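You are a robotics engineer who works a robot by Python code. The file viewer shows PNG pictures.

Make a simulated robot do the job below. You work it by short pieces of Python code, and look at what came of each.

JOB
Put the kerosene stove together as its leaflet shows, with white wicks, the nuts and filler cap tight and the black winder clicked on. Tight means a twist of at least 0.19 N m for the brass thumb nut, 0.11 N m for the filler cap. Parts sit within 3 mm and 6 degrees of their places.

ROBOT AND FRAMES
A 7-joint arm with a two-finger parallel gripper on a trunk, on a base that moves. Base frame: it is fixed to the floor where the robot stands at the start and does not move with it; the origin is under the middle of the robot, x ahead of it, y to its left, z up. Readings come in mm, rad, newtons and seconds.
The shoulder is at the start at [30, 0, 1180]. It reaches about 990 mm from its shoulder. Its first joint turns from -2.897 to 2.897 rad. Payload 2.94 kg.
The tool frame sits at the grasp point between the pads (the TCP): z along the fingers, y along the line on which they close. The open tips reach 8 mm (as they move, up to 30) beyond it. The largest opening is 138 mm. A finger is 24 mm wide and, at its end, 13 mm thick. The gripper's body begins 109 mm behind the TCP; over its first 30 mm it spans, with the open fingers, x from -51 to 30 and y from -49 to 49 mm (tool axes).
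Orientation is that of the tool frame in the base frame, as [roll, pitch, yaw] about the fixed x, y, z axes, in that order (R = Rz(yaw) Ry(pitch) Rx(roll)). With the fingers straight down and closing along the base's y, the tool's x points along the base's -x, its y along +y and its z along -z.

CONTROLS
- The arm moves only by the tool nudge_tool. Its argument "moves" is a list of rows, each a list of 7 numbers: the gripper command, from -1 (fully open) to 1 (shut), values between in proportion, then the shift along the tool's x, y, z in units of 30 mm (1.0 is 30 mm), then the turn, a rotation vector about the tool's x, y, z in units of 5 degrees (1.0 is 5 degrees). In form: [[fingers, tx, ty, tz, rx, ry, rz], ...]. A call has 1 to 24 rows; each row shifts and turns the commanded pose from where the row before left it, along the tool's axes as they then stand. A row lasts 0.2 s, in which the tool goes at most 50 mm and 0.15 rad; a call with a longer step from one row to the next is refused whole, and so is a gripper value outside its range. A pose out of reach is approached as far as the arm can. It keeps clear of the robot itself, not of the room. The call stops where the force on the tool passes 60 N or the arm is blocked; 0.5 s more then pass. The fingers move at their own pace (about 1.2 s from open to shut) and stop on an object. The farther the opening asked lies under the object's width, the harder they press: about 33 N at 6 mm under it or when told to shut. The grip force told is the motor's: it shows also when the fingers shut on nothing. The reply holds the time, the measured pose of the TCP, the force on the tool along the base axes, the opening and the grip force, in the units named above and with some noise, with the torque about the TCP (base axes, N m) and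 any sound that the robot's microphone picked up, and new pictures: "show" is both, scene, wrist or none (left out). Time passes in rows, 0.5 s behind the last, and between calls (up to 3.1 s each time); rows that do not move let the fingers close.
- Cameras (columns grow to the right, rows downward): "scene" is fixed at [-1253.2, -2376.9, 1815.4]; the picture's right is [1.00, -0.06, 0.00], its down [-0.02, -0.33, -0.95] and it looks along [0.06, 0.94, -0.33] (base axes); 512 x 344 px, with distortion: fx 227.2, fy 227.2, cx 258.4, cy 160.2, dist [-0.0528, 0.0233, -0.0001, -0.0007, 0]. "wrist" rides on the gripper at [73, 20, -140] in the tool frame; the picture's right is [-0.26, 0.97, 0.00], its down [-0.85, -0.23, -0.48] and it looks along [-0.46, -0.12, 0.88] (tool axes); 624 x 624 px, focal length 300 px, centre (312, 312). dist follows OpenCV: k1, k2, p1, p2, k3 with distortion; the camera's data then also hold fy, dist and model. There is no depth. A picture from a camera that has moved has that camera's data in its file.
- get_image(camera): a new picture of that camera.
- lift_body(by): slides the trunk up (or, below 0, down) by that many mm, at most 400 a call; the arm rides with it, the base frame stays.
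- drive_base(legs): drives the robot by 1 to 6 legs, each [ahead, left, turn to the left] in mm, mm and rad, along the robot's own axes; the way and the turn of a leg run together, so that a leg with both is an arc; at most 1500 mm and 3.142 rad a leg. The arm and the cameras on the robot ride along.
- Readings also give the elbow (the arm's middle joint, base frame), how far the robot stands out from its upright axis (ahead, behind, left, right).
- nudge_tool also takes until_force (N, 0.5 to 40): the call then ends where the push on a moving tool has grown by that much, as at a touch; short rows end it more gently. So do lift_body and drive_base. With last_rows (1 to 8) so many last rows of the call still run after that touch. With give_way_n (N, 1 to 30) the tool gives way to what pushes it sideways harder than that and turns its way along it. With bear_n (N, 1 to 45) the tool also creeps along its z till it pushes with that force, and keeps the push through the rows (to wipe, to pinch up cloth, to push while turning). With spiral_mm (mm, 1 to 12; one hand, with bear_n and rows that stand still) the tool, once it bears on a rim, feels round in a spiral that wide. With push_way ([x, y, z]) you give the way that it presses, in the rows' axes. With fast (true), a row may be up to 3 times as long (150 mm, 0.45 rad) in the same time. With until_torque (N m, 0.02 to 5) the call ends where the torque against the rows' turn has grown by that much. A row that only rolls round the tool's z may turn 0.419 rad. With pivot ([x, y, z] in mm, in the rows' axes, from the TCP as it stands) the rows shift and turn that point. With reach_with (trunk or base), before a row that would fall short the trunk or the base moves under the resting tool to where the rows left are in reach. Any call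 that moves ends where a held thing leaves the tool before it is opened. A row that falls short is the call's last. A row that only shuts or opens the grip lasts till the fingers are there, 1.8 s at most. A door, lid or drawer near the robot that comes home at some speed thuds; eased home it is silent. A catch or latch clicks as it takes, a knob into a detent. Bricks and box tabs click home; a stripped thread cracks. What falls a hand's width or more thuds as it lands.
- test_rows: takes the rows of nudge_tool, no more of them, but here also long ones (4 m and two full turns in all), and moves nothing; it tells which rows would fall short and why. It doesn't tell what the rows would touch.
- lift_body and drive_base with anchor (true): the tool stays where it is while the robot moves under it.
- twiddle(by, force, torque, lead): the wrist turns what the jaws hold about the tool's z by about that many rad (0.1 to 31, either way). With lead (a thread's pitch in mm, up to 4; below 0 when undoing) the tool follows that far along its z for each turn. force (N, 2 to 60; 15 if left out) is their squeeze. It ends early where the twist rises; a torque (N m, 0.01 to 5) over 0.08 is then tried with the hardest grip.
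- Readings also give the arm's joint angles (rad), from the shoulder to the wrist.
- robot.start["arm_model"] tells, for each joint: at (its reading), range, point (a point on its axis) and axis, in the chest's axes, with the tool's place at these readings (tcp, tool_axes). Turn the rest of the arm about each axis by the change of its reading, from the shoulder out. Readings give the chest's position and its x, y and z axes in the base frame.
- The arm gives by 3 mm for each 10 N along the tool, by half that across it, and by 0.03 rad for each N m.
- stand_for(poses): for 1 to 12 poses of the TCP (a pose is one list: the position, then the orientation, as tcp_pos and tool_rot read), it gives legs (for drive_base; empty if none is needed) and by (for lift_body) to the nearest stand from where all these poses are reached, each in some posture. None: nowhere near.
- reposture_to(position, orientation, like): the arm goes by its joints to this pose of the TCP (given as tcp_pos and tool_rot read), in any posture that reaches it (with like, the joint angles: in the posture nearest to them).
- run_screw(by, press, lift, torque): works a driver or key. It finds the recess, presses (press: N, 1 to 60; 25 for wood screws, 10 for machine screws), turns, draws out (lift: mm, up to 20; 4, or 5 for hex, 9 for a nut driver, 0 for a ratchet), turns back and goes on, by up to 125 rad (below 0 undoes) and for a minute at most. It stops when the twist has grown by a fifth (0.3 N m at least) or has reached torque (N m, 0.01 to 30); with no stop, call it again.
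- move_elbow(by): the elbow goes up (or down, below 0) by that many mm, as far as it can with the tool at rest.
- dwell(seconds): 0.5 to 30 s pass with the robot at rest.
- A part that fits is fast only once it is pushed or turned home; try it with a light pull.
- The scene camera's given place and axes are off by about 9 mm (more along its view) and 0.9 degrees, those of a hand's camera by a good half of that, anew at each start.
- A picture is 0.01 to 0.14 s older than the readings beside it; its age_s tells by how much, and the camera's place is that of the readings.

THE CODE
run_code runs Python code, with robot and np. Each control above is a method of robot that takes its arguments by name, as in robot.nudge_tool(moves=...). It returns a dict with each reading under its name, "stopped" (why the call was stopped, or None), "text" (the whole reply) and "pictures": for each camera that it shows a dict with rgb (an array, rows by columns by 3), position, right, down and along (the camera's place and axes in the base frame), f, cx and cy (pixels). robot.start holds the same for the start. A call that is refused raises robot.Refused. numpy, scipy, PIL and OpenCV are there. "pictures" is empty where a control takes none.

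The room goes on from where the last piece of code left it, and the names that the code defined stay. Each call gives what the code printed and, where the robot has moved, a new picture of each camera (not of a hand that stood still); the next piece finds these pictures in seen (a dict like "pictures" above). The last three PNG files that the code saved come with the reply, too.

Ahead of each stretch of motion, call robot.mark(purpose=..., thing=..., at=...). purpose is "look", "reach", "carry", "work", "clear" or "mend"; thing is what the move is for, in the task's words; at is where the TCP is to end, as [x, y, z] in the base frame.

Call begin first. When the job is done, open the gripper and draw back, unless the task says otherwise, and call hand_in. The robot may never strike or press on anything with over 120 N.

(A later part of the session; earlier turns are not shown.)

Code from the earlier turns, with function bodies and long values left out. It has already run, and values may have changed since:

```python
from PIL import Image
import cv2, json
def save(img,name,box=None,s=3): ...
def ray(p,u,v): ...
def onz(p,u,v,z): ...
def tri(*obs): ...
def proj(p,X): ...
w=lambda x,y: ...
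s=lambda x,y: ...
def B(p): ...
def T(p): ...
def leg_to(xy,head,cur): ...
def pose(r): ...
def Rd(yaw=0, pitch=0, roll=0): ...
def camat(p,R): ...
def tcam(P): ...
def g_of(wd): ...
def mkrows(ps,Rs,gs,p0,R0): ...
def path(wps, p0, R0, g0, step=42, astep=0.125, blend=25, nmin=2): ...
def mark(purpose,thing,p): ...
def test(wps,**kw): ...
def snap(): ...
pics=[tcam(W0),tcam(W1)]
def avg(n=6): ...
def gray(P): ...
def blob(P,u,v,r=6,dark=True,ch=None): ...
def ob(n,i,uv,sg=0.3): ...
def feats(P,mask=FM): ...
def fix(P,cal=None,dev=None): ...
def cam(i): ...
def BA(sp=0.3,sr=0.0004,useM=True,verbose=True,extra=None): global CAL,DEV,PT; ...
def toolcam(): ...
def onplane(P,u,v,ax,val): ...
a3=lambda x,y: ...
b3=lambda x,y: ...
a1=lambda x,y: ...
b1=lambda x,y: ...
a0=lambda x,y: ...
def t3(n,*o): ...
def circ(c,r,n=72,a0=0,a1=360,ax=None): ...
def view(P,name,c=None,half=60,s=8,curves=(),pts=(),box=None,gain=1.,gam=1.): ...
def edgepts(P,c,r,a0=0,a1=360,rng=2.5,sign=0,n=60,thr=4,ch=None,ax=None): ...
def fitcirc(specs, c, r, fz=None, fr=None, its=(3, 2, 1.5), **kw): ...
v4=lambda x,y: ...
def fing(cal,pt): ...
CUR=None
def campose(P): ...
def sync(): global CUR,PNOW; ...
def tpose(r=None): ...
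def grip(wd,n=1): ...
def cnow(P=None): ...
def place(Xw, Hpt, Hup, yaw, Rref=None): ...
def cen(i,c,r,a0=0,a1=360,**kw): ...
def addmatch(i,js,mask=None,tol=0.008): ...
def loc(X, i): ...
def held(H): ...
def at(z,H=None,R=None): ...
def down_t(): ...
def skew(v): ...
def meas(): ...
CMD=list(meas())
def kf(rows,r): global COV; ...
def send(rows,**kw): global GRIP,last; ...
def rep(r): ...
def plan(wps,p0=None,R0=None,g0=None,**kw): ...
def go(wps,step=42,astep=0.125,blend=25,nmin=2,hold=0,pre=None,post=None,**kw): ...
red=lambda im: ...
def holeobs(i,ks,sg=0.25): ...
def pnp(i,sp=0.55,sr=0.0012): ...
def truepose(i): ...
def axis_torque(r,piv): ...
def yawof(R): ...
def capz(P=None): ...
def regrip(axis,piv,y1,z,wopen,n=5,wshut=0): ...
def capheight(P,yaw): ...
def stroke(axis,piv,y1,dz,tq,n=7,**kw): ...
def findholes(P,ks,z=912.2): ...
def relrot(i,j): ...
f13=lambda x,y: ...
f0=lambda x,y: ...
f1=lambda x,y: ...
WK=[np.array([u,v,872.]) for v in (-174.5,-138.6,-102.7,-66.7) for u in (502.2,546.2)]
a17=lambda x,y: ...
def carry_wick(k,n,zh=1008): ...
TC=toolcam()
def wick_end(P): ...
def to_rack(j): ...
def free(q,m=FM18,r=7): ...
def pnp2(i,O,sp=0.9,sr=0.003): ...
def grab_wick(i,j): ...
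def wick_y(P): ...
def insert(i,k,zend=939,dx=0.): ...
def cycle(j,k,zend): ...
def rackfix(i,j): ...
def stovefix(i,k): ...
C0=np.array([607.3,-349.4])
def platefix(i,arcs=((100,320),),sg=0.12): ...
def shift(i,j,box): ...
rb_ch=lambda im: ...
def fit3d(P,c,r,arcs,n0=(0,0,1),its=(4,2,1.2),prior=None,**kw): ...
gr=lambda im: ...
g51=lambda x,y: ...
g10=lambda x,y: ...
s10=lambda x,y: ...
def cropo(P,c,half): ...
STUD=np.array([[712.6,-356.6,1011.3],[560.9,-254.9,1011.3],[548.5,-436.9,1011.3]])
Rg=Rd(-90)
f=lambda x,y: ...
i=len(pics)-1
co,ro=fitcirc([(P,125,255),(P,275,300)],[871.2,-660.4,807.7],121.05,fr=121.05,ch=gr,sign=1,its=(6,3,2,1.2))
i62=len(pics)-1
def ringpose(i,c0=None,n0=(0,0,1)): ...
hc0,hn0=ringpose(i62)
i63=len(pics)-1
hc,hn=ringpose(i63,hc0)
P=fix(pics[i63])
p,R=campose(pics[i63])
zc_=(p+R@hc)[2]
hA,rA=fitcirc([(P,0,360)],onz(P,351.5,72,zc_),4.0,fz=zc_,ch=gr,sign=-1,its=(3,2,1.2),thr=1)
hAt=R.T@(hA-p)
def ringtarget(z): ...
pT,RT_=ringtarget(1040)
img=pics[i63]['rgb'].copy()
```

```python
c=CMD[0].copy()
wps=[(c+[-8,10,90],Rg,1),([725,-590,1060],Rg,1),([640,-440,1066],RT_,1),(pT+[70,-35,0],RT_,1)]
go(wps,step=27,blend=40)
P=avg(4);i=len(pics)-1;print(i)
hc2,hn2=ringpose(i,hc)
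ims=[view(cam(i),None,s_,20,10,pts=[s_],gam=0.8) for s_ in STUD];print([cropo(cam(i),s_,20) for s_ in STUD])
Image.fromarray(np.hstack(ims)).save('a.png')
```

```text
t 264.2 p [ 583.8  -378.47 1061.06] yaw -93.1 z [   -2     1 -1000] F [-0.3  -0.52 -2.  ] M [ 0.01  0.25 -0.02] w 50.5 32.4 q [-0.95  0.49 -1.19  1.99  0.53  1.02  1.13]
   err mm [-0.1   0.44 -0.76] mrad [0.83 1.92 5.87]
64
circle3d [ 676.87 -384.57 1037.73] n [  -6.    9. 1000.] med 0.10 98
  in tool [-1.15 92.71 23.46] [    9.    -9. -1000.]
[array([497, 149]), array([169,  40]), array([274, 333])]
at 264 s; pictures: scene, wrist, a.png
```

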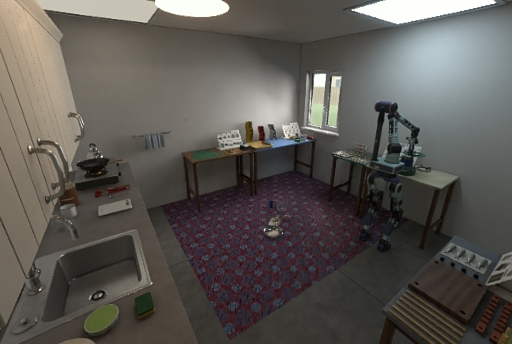

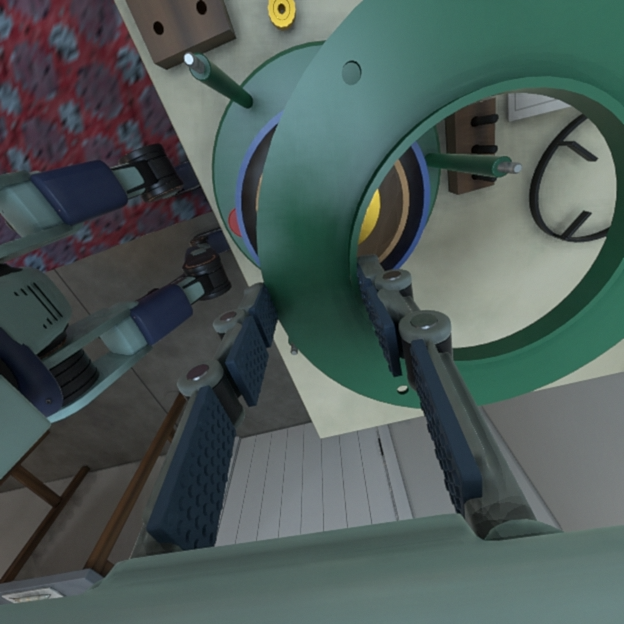

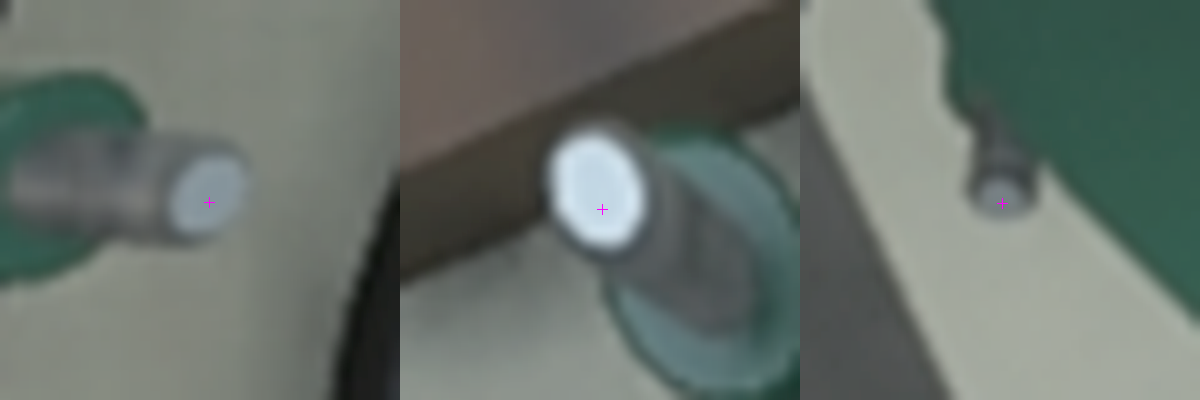

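```python
uvs=[(497+20.9,149+19.4),(169+19.9,40+18.9),(274+20.1,333+19.5)]
p,R=pnp2(64,[(s_,np.array(uv),0.2) for s_,uv in zip(STUD,uvs)],sp=1.0,sr=0.005)
print('true',p,yawof(R),R[:,2]*1000,'cmd',CMD[0],yawof(CMD[1]))
for j in (63,64):
    P=fix(pics[j]);pp,RR=campose(pics[j]);z_=(pp+RR@hc)[2];y=yawof(RR)+90
    e,_=fitcirc([(P,0,360)],pp+RR@hAt,3.8,fz=(pp+RR@hAt)[2],its=(2,1.2),thr=1);print('  holeA',RR.T@(e-pp))
    e,_=fitcirc([(P,-60+y,50+y)],pp+RR@(hc+[0,0,2.8]),68.46,fr=68.46,ch=gr,sign=-1,its=(2,1.2)) if j==64 else (None,None)
    if j==64: print('  foot',RR.T@(e-pp))
print('  foot at grasp',end='');P=fix(pics[62]);pp,RR=campose(pics[62]);e,_=fitcirc([(P,-60,50)],pp+RR@(hc+[0,0,2.8]),68.46,fr=68.46,ch=gr,sign=-1,its=(2,1.2));print(RR.T@(e-pp))
```

```text
pnp 64 [-2.79 -1.38  1.61 -0.47 -0.07 -0.01] res [ 0.2 -0.2  0.1  0.2 -0.5 -0. ]
true [ 584.25 -378.83 1061.57] -93.06145690289271 [   -0.92    -2.23 -1000.  ] cmd [ 583.79 -378.81 1061.57] -93.38762815363066
circle [ 819.44 -568.31  832.52] r 4.09 n [60] med px 0.07
  holeA [92.24 41.31 22.2 ]
circle [ 630.75 -288.57 1039.16] r 4.14 n [60] med px 0.06
  holeA [92.16 41.38 22.2 ]
circle [ 676.98 -383.36 1036.61] r 68.46 n [58] med px 0.07
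  foot [ 0.06 92.76 24.59]
  foot at graspcircle [ 871.16 -660.89  805.6 ] r 68.46 n [60] med px 0.06
[ 0.32 92.73 24.48]
at 264 s; pictures: none, as the robot has not moved
```

```python
P=fix(pics[64]);pp,RR=campose(pics[64]);z_=(pp+RR@hAt)[2]
eC,rC=fitcirc([(P,0,360)],onz(P,402.7,390.5,z_),4.1,fz=z_,fr=4.1,ch=lambda im:im[...,1]-im[...,0],sign=1,its=(2.5,1.5,1.2),thr=1);hCt=RR.T@(eC-pp);print(hCt,np.linalg.norm(hCt-hAt),105.4*3**.5)
view(P,'a.png',eC,14,20,curves=[circ(eC,4.1,30)],gam=.7)
o=TC['position'];sA=105.4*3**.5/np.linalg.norm((hCt-hAt)[:2]);A_=o+(np.array([92.2,41.35,22.2])-o)*sA;C_=o+(hCt-o)*sA
m=(A_+C_)/2;e_=(A_-C_)/np.linalg.norm(A_-C_);cen_=m+np.array([-e_[1],e_[0],0])*52.7;print(sA,A_,C_,cen_,o+(hc-o)*sA)
```

```text
circle [ 618.89 -472.01 1039.16] r 4.10 n [60] med px 0.14
[-91.66  39.63  22.12] 183.8958844542474 182.55815511775967
a.png box (388, 375, 416, 403) s 20
0.9927257010489919 [92.04 41.18 21.04] [-90.48  39.47  20.96] [ 0.28 93.03 21.  ] [ 0.53 93.05 20.66]
at 264 s; pictures: a.png
```

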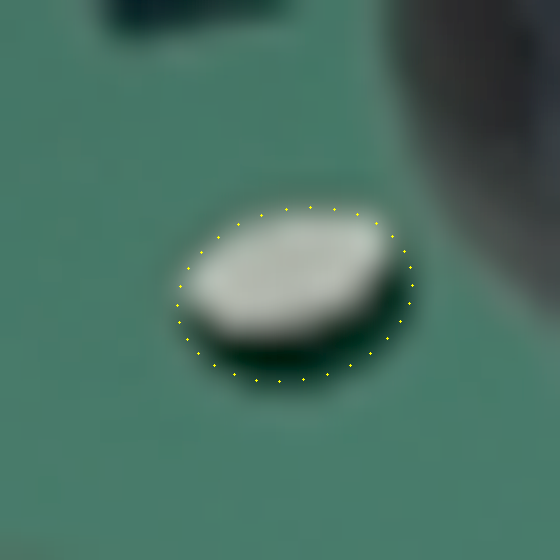

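```python
hc=np.array([0.35,93.05,20.9]);hAt=np.array([92.04,41.18,20.9]);hCt=np.array([-90.48,39.47,20.9])
def ringtarget(z):
    Rr=Rd(-90);v=(Rr@(hAt-hCt))[:2];w_=STUD[1,:2]-STUD[2,:2]
    y=-90+np.degrees(np.arctan2(w_[1],w_[0])-np.arctan2(v[1],v[0]));Rr=Rd(y)
    return np.array([*STUD.mean(0)[:2],z])-Rr@hc,y
pT,yT=ringtarget(1020.);p,R=truepose(64);bp=p-CMD[0];by=yawof(R)-yawof(CMD[1]);print(pT,yT,bp,by)
Rc_=Rd(yT-by);pc_=pT-bp*[1,1,0]
go([(pc_+[8,-4,14],Rc_,1),(pc_+[0,0,5],Rc_,1),(pc_,Rc_,1)],step=15,blend=6)
P=avg(5);i=len(pics)-1;print(i)
a=view(cam(i),None,STUD[1],20,12,pts=[STUD[1]],gam=0.8,curves=[circ(STUD[1],2.7,30)]);b=view(cam(i),None,STUD[2],20,12,pts=[STUD[2]],gam=0.8)
Image.fromarray(np.hstack([a,b])).save('a.png');print(cropo(cam(i),STUD[1],20))
```

```text
[ 514.42 -344.36 1040.9 ] -93.36086597496343 [ 0.47 -0.02  0.01] 0.32617125073794284
t 266.1 p [ 513.83 -344.29 1039.51] yaw -93.7 z [   -4     0 -1000] F [-1.2   0.11 -3.1 ] M [0.05 0.26 0.  ] w 50.5 31.9 q [-1.28  0.37 -1.35  2.23  0.48  0.89  1.25]
   err mm [-0.12  0.06 -1.39] mrad [0.19 3.6  0.13]
65
[331  56]
at 266 s; pictures: scene, wrist, a.png
```

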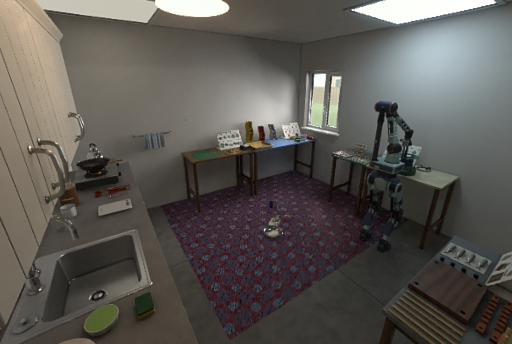

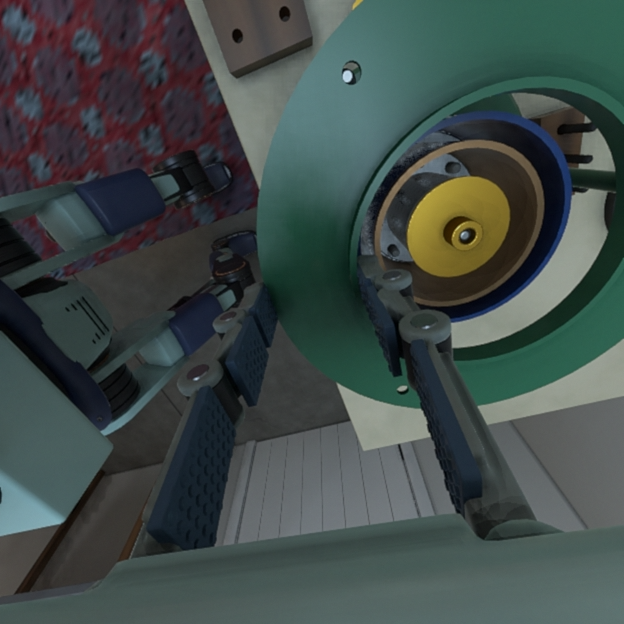

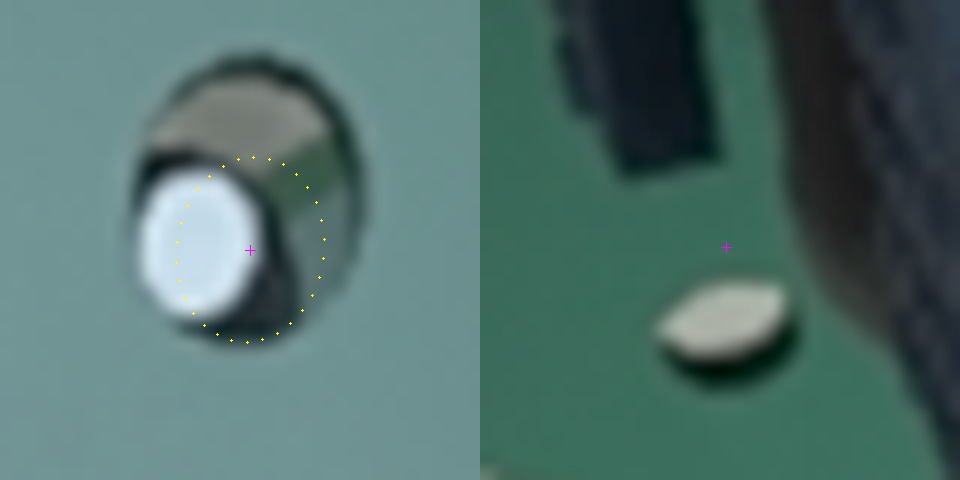

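```python
bl=lambda im:im[...,2]-im[...,0]
cB,rB=fitcirc([(cam(57),100,260),(cam(58),100,260),(cam(58),-100,-45),(cam(58),45,100),(cam(57),-100,-55),(cam(57),55,100)],[*C0,994],63.2,fr=63.2,ch=bl,sign=-1,its=(4,2,1.2))
cN,rN=fitcirc([(cam(57),100,260),(cam(58),100,260),(cam(58),-100,-45),(cam(58),45,100)],[*C0,990],50.85,fr=50.85,ch=bl,sign=1,its=(4,2,1.2))
P=fix(pics[65])
eB,_=fitcirc([(P,-70,70)],cB-[1.5,0,0],63.2,fz=cB[2],fr=63.2,ch=bl,sign=-1,its=(6,3,1.2))
eN,_=fitcirc([(P,-100,150)],cN-[1.5,0,0],50.85,fz=cN[2],fr=50.85,ch=bl,sign=1,its=(6,3,1.2))
O=[(STUD[1],np.array([331+198/12,56+243/12]),0.25),(cB,proj(P,eB),0.5),(cN,proj(P,eN),0.4)]
for X in (WK[0]-[0,0,37.5],WK[1]-[0,0,37.5]):
    uv=blob(P,*proj(P,X),11)[0];print(uv-proj(P,X));O.append((X,uv,0.8))
p,R=pnp2(65,O,sp=1.2,sr=0.005);print('true',p,yawof(R),R[:,2]*1000,'cmd',CMD[0],yawof(CMD[1]))
print('A',p+R@hAt-STUD[1],'C',p+R@hCt-STUD[2],'ctr',p+R@hc-STUD.mean(0),'B',p+R@(3*hc-hAt-hCt)-STUD[0])
view(cam(65),'a.png',box=(370,90,600,330),s=4,curves=[circ(cB,63.2),circ(cN,50.85)])
```

```text
circle [ 606.6  -349.24  992.81] r 63.20 n [60, 60, 39, 60, 45, 60] med px 0.18
circle [ 606.7  -349.65  989.79] r 50.85 n [60, 60, 37, 60] med px 0.18
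circle [ 605.03 -348.35  992.81] r 63.20 n [60] med px 0.11
circle [ 604.9  -348.81  989.79] r 50.85 n [60] med px 0.23
[-2.07 -1.44]
[-2.04 -1.2 ]
pnp 65 [-2.29  1.36  0.19  1.98 -0.45 -0.07] res [ 0.2 -0.1 -0.6  0.3  0.2 -0.2 -0.2  0.4 -0.2 -0. ]
true [ 515.08 -344.54 1039.76] -93.58715661662958 [  -5.9    -1.1  -999.98] cmd [ 513.92 -344.31 1040.53] -93.68419828742293
A [ 0.91 -0.38  7.18] C [ 0.19 -0.43  7.46] ctr [ 0.51 -0.57  7.02] B [ 0.43 -0.89  6.4 ]
a.png box (370, 90, 600, 330) s 4
at 266 s; pictures: a.png
```

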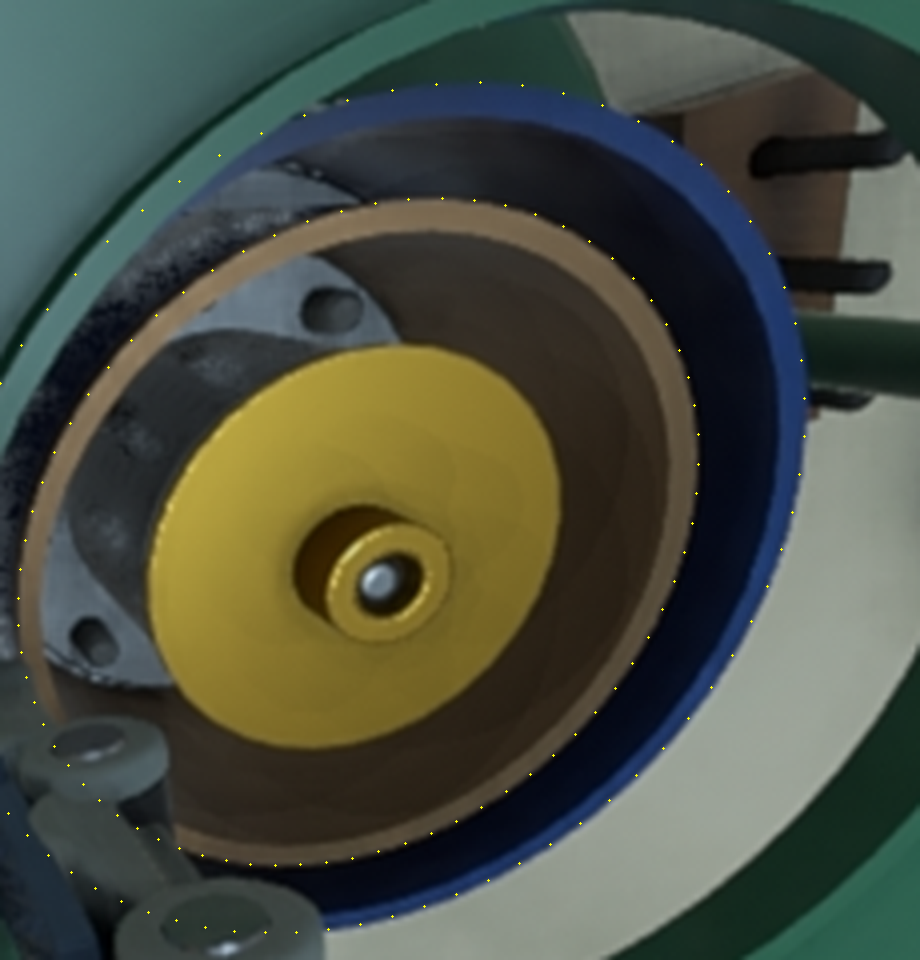

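```python
c=CMD[0]+[-0.6,0.25,0];Rn=Rd(yawof(CMD[1])+0.2)
r=go([(c-[0,0,2],Rn,1),(c-[0,0,25],Rn,1)],step=3,blend=1,until_force=6)
P=avg(4);i=len(pics)-1;print(i,held(hc))
view(cam(i),'a.png',STUD[1],25,12,gam=0.8)
```

```text
t 268.6 p [ 514.13 -343.91 1020.28] yaw -93.6 z [    0    -1 -1000] F [ 0.62 -0.13 -2.1 ] M [0.03 0.19 0.01] w 50.5 32.1 q [-1.21  0.4  -1.28  2.26  0.53  0.83  1.21]
   >> stopped in row 10: the force on the tool changed by as much as was asked; the commanded pose now lies on the row's line, as far along as the tool got
66 [ 607.14 -349.88  999.53]
a.png box (329, 40, 379, 90) s 12
at 269 s; pictures: scene, wrist, a.png
```

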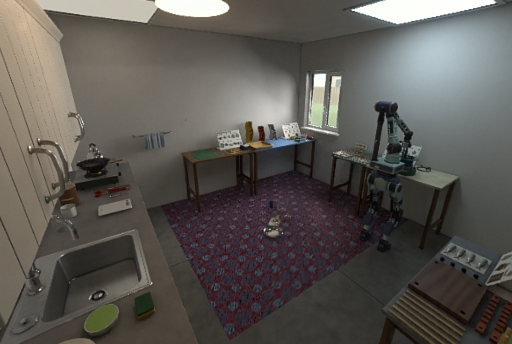

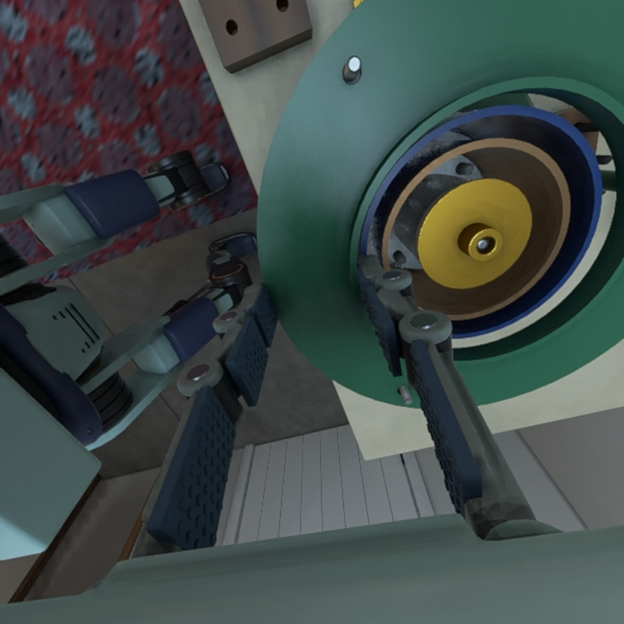

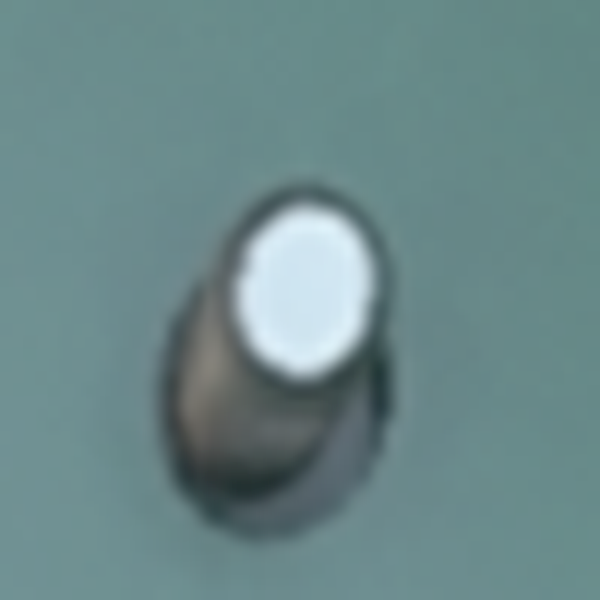

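```python
def nuthole(j,X):
    P=cam(j);return blob(P,*proj(P,X),3.0*299.6/np.linalg.norm(P['position']-X)+3.5,ch=P['rgb'][...,0].astype(float))[0]
N3=t3('nut3',(31,(250+568/3,150+222/3)),(34,(250+553/3,150+39/3)),(37,(250+431/3,150+260/3)),(41,(250+404/3,150+89/3)),(17,(538,195)),(22,(547,129.5)))
N1=t3('nut1',*[(j,nuthole(j,PT['nut1'])) for j in (19,20,22,24,44,50,57,58)])
N2=t3('nut2',*[(j,nuthole(j,PT['nut2'])) for j in (19,20,24,44,50,57,58,13,14)])
ims=[view(cam(j),None,N,30,9,gam=0.8,curves=[circ(N-[0,0,2],15,36),circ([*N[:2],805.5],15,36)]) for j,N in ((41,N3),(17,N3),(22,N1),(15,N1),(16,N1),(14,N2))]
Image.fromarray(np.vstack([np.hstack(ims[:3]),np.hstack(ims[3:])])).save('a.png')
```

```text
nut3 [506.43  -6.05 820.81] [0.31 0.09 0.38 0.82 0.47 0.7 ]
nut1 [ 614.99 -193.46  819.83] [0.22 0.35 0.81 0.16 0.23 0.23 0.4  0.48]
nut2 [ 631.9  -147.83  820.32] [0.03 0.26 0.17 0.2  0.19 0.21 0.72 0.38 0.03]
at 269 s; pictures: a.png
```

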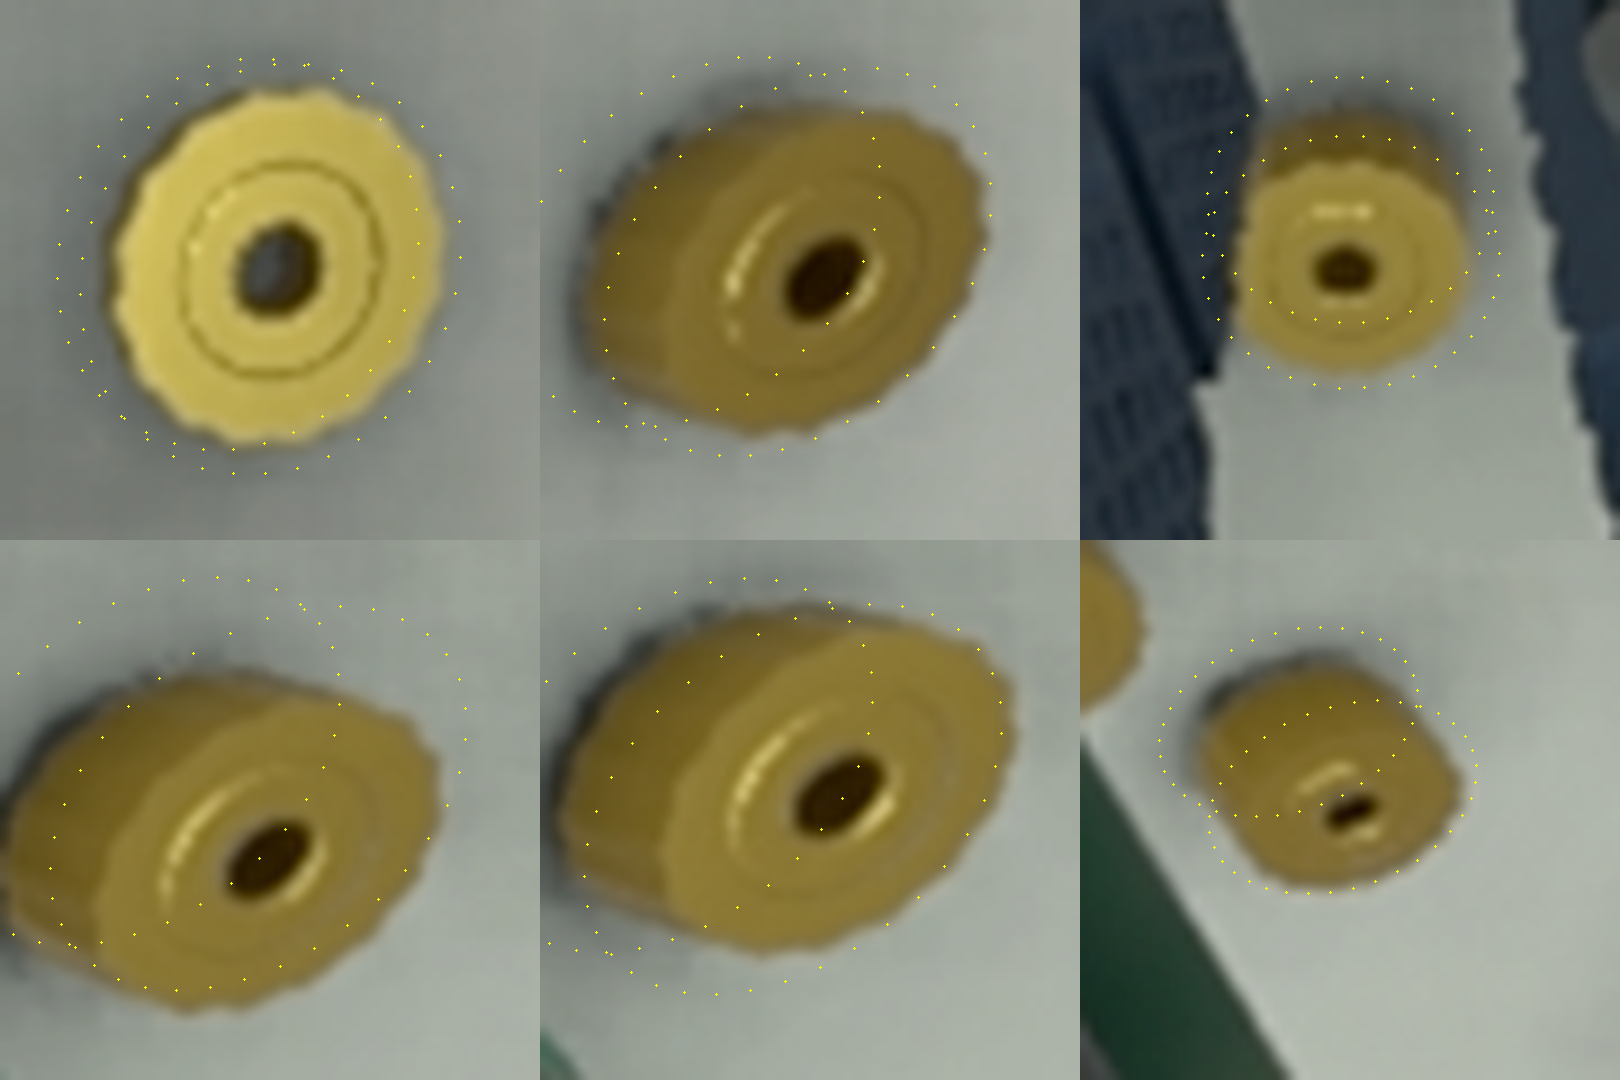

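```python
c=CMD[0].copy();Rn=CMD[1].copy()
Rk=Rd(-93,20);zk=Rk[:,2];pk=np.array([N1[0],N1[1],815.5])-zk*18.1
wps=[(c+[0,0,38],Rn,g_of(58)),([560,-230,1075],Rd(-93,8),g_of(48)),(pk-zk*245,Rd(-93,17),g_of(42)),(pk-zk*170,Rk,g_of(40)),(pk-zk*45,Rk,g_of(40))]
print([w_[0] for w_ in wps]);test(wps+[(pk,Rk,g_of(40))])
mark('clear','green top ring',c+[0,0,38]);grip(58)
mark('reach','brass thumb nut 1',pk)
go(wps[:4],step=38,blend=20)
P=avg(4);i=len(pics)-1;print(i)
```

```text
[array([ 514.13, -343.91, 1058.28]), [560, -230, 1075], array([ 619.7 , -103.6 , 1062.73]), array([ 618.35, -129.22,  992.26]), array([ 616.12, -171.91,  874.79])]
every row is in reach
t 269.1 p [ 514.18 -343.88 1020.38] yaw -93.6 z [   -1    -1 -1000] F [-0.64  0.49 -0.1 ] M [0.02 0.02 0.  ] w 57.9 0.2 q [-1.21  0.4  -1.28  2.26  0.53  0.83  1.21]
   >> mean force: [-0.15, 0.37, -0.62]
   err mm [0.04 0.03 0.1 ] mrad [-0.74  0.73 -2.34]
t 272.0 p [ 617.06 -128.34  990.67] yaw -92.9 z [ -16 -341 -940] F [ 0.95 -0.55  0.  ] M [-0.   -0.02  0.  ] w 40.8 0.1 q [-1.27  1.01 -1.06  1.49  0.56  1.25  1.8 ]
   err mm [-1.29  0.87 -1.59] mrad [ 0.59 -1.    2.54]
67
at 272 s; pictures: scene, wrist
```

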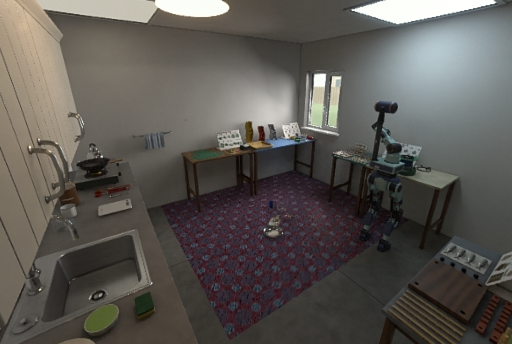

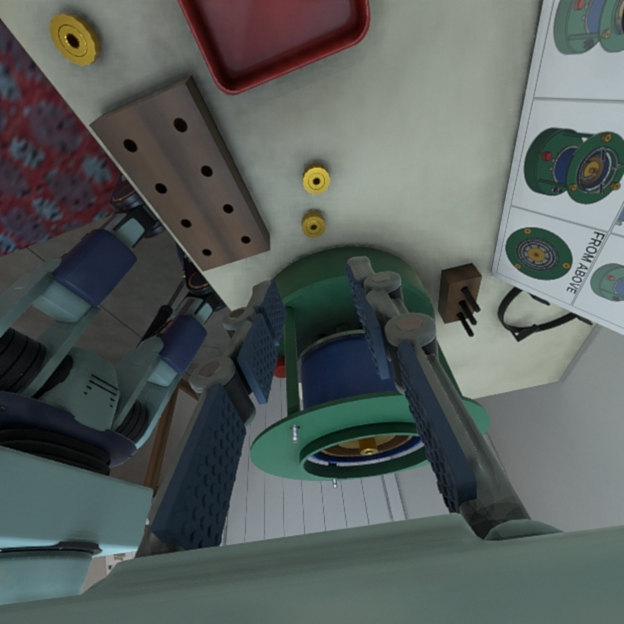

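```python
P=fix(pics[67]);n1=onz(P,*nuthole(67,N1),820);n2=onz(P,*nuthole(67,N2),820);print(n1,n2,CUR[0]-CMD[0])
view(P,'a.png',box=(240,300,500,500),s=5,gam=0.7,curves=[circ([*C0,999.5],120.3,200),circ([*C0,902],63.2,100)],pts=list(STUD))
b=CUR[0]-CMD[0];pk=np.array([n1[0],n1[1],815.5])-zk*18.1-b*[1,1,0]
go([(pk-zk*95,Rk,g_of(38))],step=30)
r=go([(pk-zk*32,Rk,g_of(36))],step=10,until_force=6)
P=avg(4);i=len(pics)-1;P=fix(P);n1=onz(P,*nuthole(i,N1),820);print(i,n1,CUR[0]-CMD[0])
view(P,'b.png',N1,50,8,gam=0.7,curves=[circ(n1,12.8),circ([*n1[:2],808],12.8)])
```

```text
[ 613.44 -191.87  820.  ] [ 630.4 -146.3  820. ] [-0.96 -0.23 -1.12]
a.png box (240, 300, 500, 500) s 5
t 273.3 p [ 616.17 -154.36  921.46] yaw -92.9 z [ -18 -342 -940] F [ 0.19  0.93 -0.6 ] M [0.01 0.02 0.06] w 39.0 0.1 q [-1.24  1.09 -1.01  1.58  0.63  1.1   1.75]
   err mm [-0.25 -1.35 -0.32] mrad [-0.45  0.38  2.07]
t 276.3 p [ 614.2  -174.8   862.61] yaw -93.0 z [ -18 -342 -940] F [ 0.58  0.01 -0.4 ] M [ 0.01 -0.    0.02] w 36.9 0.0 q [-1.19  1.16 -0.93  1.62  0.68  0.98  1.72]
   err mm [-1.09 -0.27  0.03] mrad [-0.5   0.28  0.22]
68 [ 612.84 -192.34  820.  ] [-1.16 -0.77  0.43]
b.png box (268, 225, 368, 325) s 8
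at 276 s; pictures: scene, wrist, a.png, b.png
```

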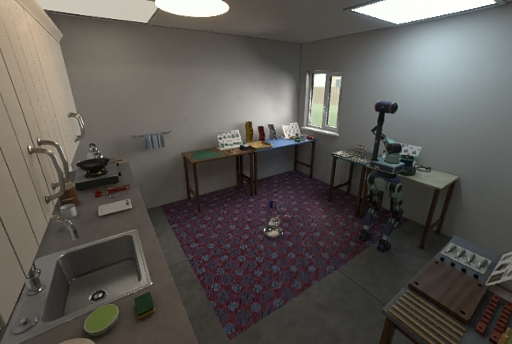

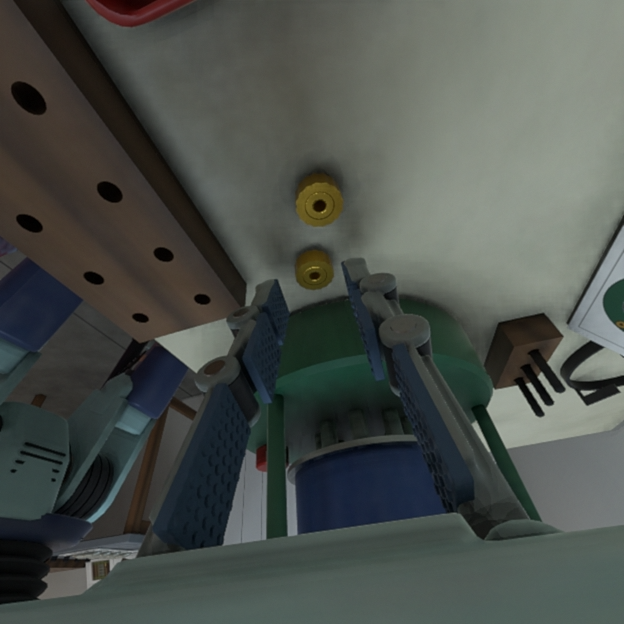

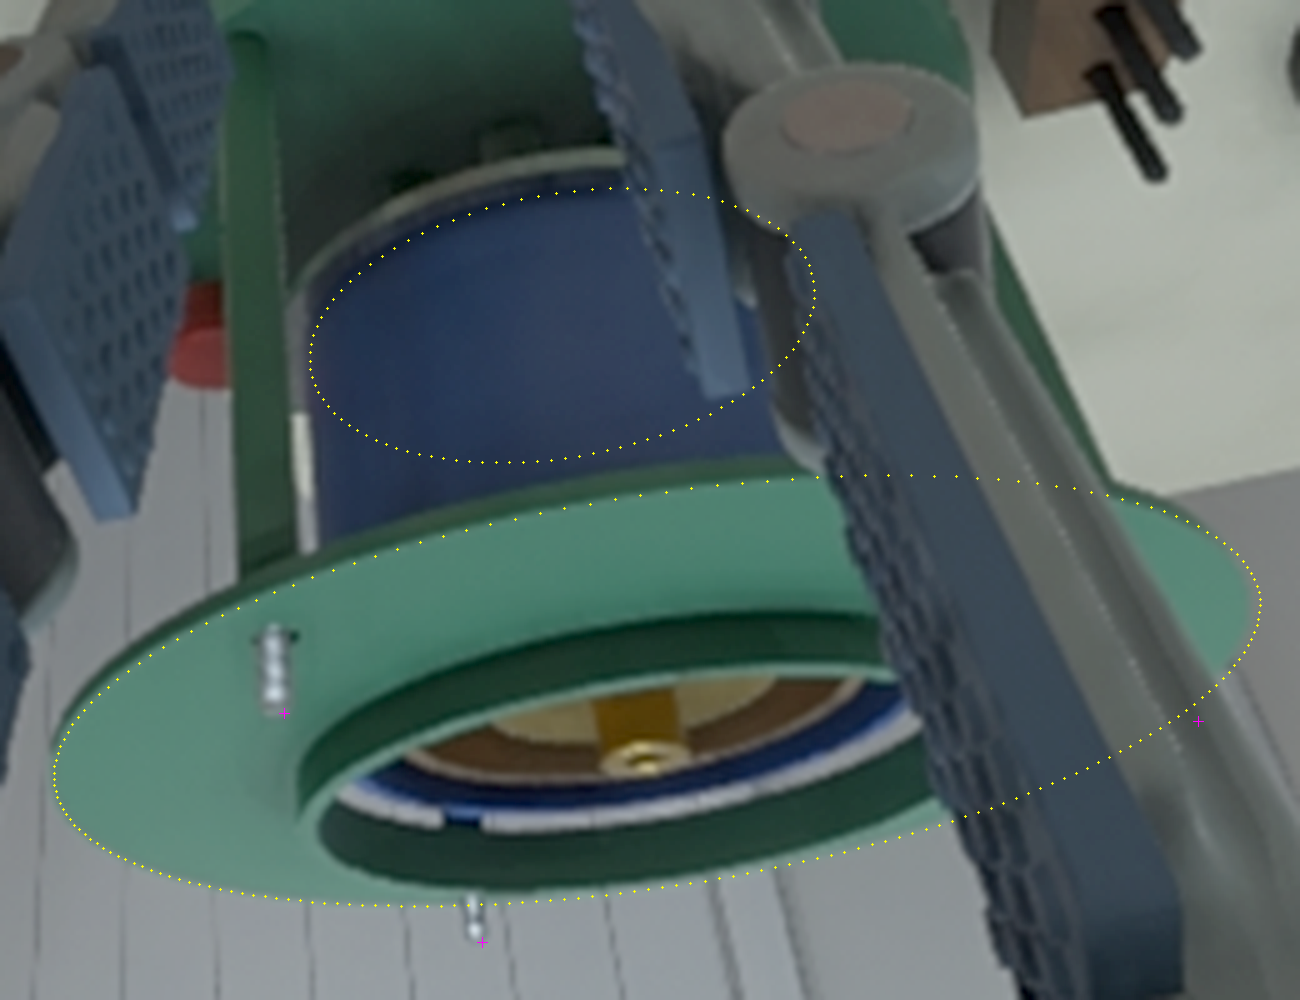

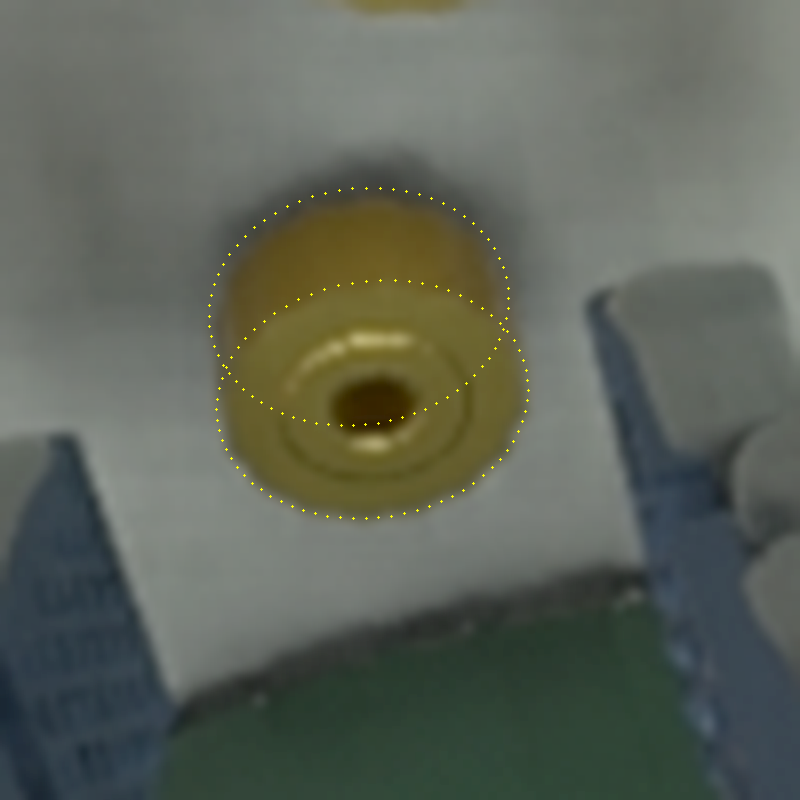

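```python
b=CUR[0]-CMD[0];pk=np.array([n1[0],n1[1],815.8])-zk*20-b*[1,1,0.5]
r=go([(pk,Rk,g_of(34))],step=8,until_force=5)
if not r['stopped']:
    grip(0)
    P=avg(4);i=len(pics)-1;P=fix(P);p,R=campose(pics[i]);n1=onz(P,*nuthole(i,n1),820);print(i,n1,R.T@(n1-p))
    view(P,'b.png',n1,50,8,gam=0.7,curves=[circ(n1,12.6),circ([*n1[:2],809.5],12.6)])
```

```text
t 278.4 p [ 613.86 -185.24  833.95] yaw -93.1 z [ -19 -343 -939] F [ 1.   -0.46 -0.6 ] M [ 0.   -0.01 -0.01] w 34.3 0.1 q [-1.17  1.2  -0.9   1.62  0.7   0.93  1.7 ]
   err mm [-0.5  -0.5  -0.43] mrad [-1.68  0.48 -1.13]
t 279.1 p [ 613.88 -185.24  834.  ] yaw -93.1 z [ -19 -343 -939] F [ 0.11  0.4  -0.2 ] M [-0.   -0.01 -0.02] w 25.2 32.8 q [-1.17  1.2  -0.9   1.62  0.7   0.93  1.7 ]
   >> mean force: [0.05, -0.12, -0.12]
   err mm [-0.36 -0.37 -0.28] mrad [-1.44  0.18 -1.  ]
69 [ 612.96 -191.84  820.  ] [-1.03 -0.35 15.28]
b.png box (264, 245, 364, 345) s 8
at 279 s; pictures: scene, wrist, b.png
```

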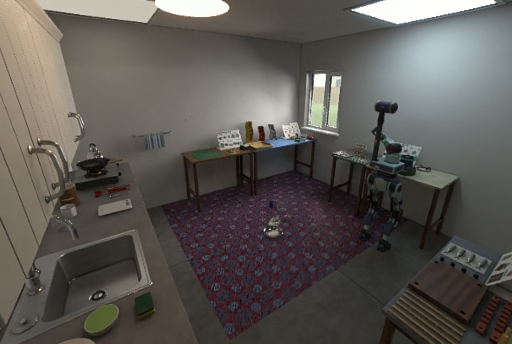

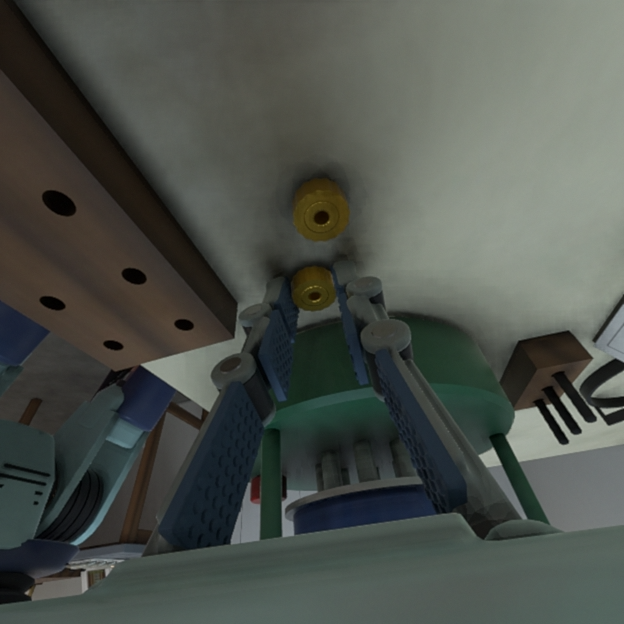

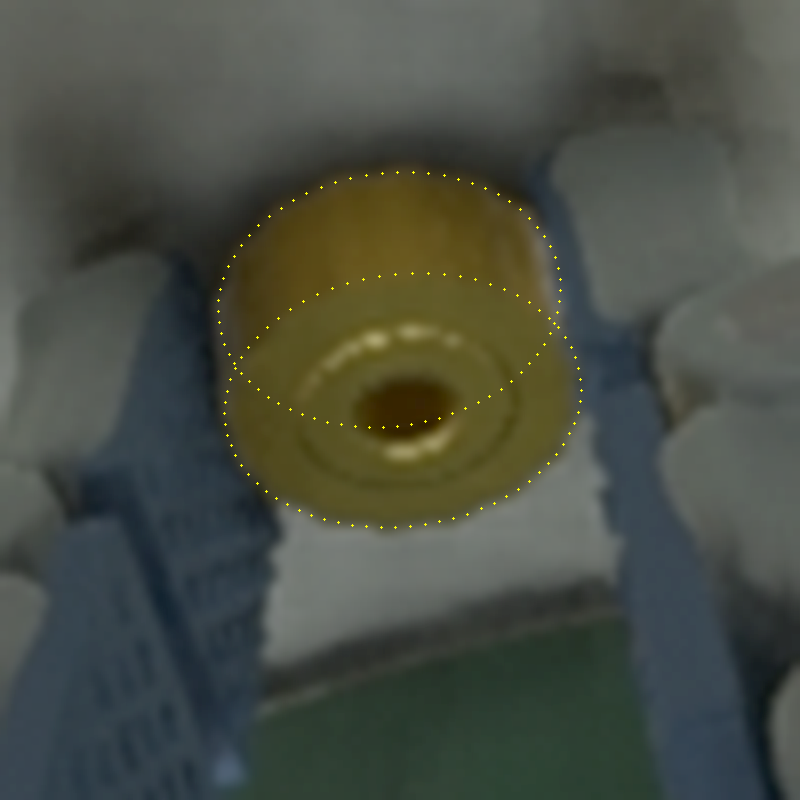

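```python
P=fix(pics[69]);O=[]
for m,uv in ((5,(59,203)),(3,(133,276)),(2,(52,303)),(1,(184,325)),(0,(114,345))):
    X=WK[m]-[0,0,37.5];c_,r_=fitcirc([(P,0,360)],onz(P,*uv,834.5),4.6,fz=834.5,sign=1,its=(3,2,1.2),thr=2);O.append((X,proj(P,c_),0.25));print('   ',c_-X)
p,R=pnp2(69,O,sp=1.5,sr=0.003)
n1=onz(cam(69),*nuthole(69,n1),820.1);print(p-campose(pics[69])[0],R.T@(n1-p))
P=cam(69);gv=fitcirc([(P,0,360)],n1,12.6,fz=819.6,ch=rb_ch,sign=-1,its=(2,1.2),thr=2)
```

```text
circle [547.4  -99.97 834.5 ] r 4.78 n [60] med px 0.11
    [1.2  2.73 0.  ]
circle [ 547.06 -135.65  834.5 ] r 4.71 n [60] med px 0.09
    [0.86 2.95 0.  ]
circle [ 503.3  -135.36  834.5 ] r 4.67 n [60] med px 0.12
    [1.1  3.24 0.  ]
circle [ 546.66 -171.44  834.5 ] r 4.64 n [60] med px 0.07
    [0.46 3.06 0.  ]
circle [ 502.92 -171.15  834.5 ] r 4.58 n [60] med px 0.10
    [0.72 3.35 0.  ]
pnp 69 [ 1.71 -0.14  7.24 -0.77 -2.08  0.75] res [-0.3  0.3  0.   0.2 -0.  -0.   0.4 -0.3  0.  -0.3]
[ 0.08 -2.08  0.54] [-1.28 -0.45 15.83]
circle [ 612.72 -194.82  819.6 ] r 12.53 n [42] med px 0.23
at 279 s; pictures: none, as the robot has not moved
```

```python
H_top=np.array([-1.15,-0.4,15.55]);H_up=R.T@np.array([0,0,1.]);H_bot=H_top-14*H_up
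c=CMD[0].copy();pA,RA=place([*STUD[1,:2],1030],H_bot,H_up,0,Rref=Rd(0,20))
mark('carry','brass thumb nut 1',pA-[0,0,24])
wps=[(c-zk*150,CMD[1],1),([600,-140,1060],Rd(-65,20),1),(pA+[5,15,18],Rd(-10,20),1),(pA,RA,1)]
test(wps);go(wps,step=36,blend=25)
P=avg(5);i=len(pics)-1;print(i)
view(cam(i),'a.png',STUD[1],50,9,gam=0.7,curves=[circ(held(H_top),12.6),circ(STUD[1],2.7,24),circ([*STUD[1,:2],999.5],4.07,24)])
```

```text
every row is in reach
t 283.9 p [ 555.84 -255.05 1058.37] yaw -0.2 z [ 345   -3 -939] F [ 0.5  -1.33 -0.4 ] M [-0.01 -0.03  0.02] w 25.2 33.1 q [-1.22  0.04 -0.85  2.33 -0.22  0.46  0.56]
   err mm [ 1.34 -0.56  0.15] mrad [-1.23 -3.46 -3.6 ]
70
a.png box (259, 207, 359, 307) s 9
at 284 s; pictures: scene, wrist, a.png
```

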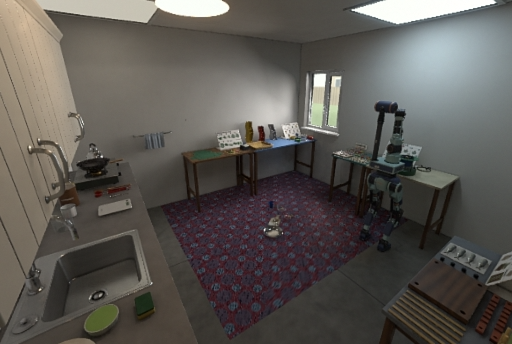

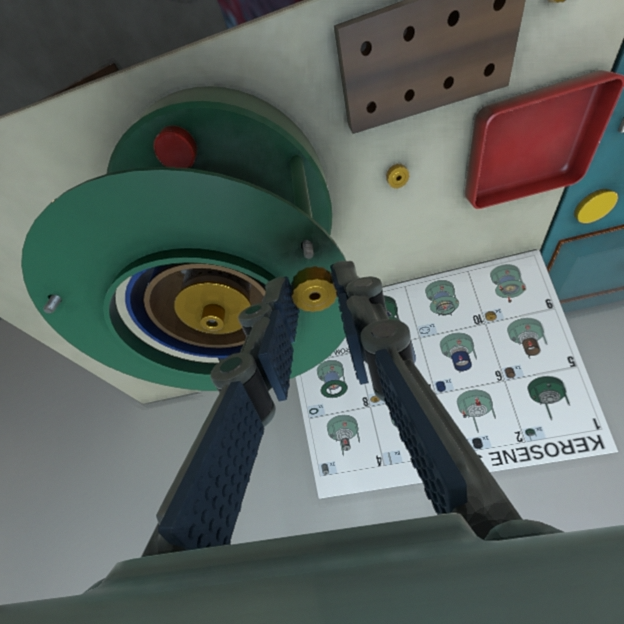

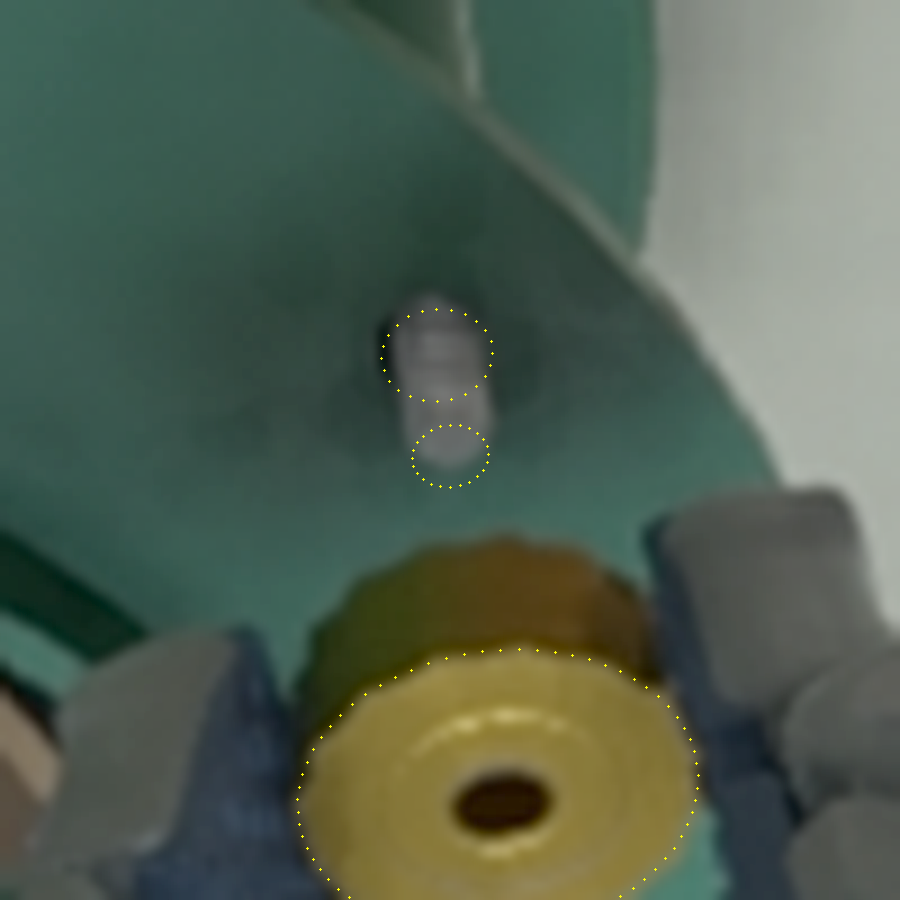

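```python
view(cam(70),'a.png',STUD[2],16,20,gam=0.7,pts=[STUD[2]]);view(cam(70),'b.png',STUD[1],16,20,gam=0.7,pts=[STUD[1]])
```

```text
a.png box (31, 296, 63, 328) s 20
b.png box (293, 241, 325, 273) s 20
at 284 s; pictures: a.png, b.png
```

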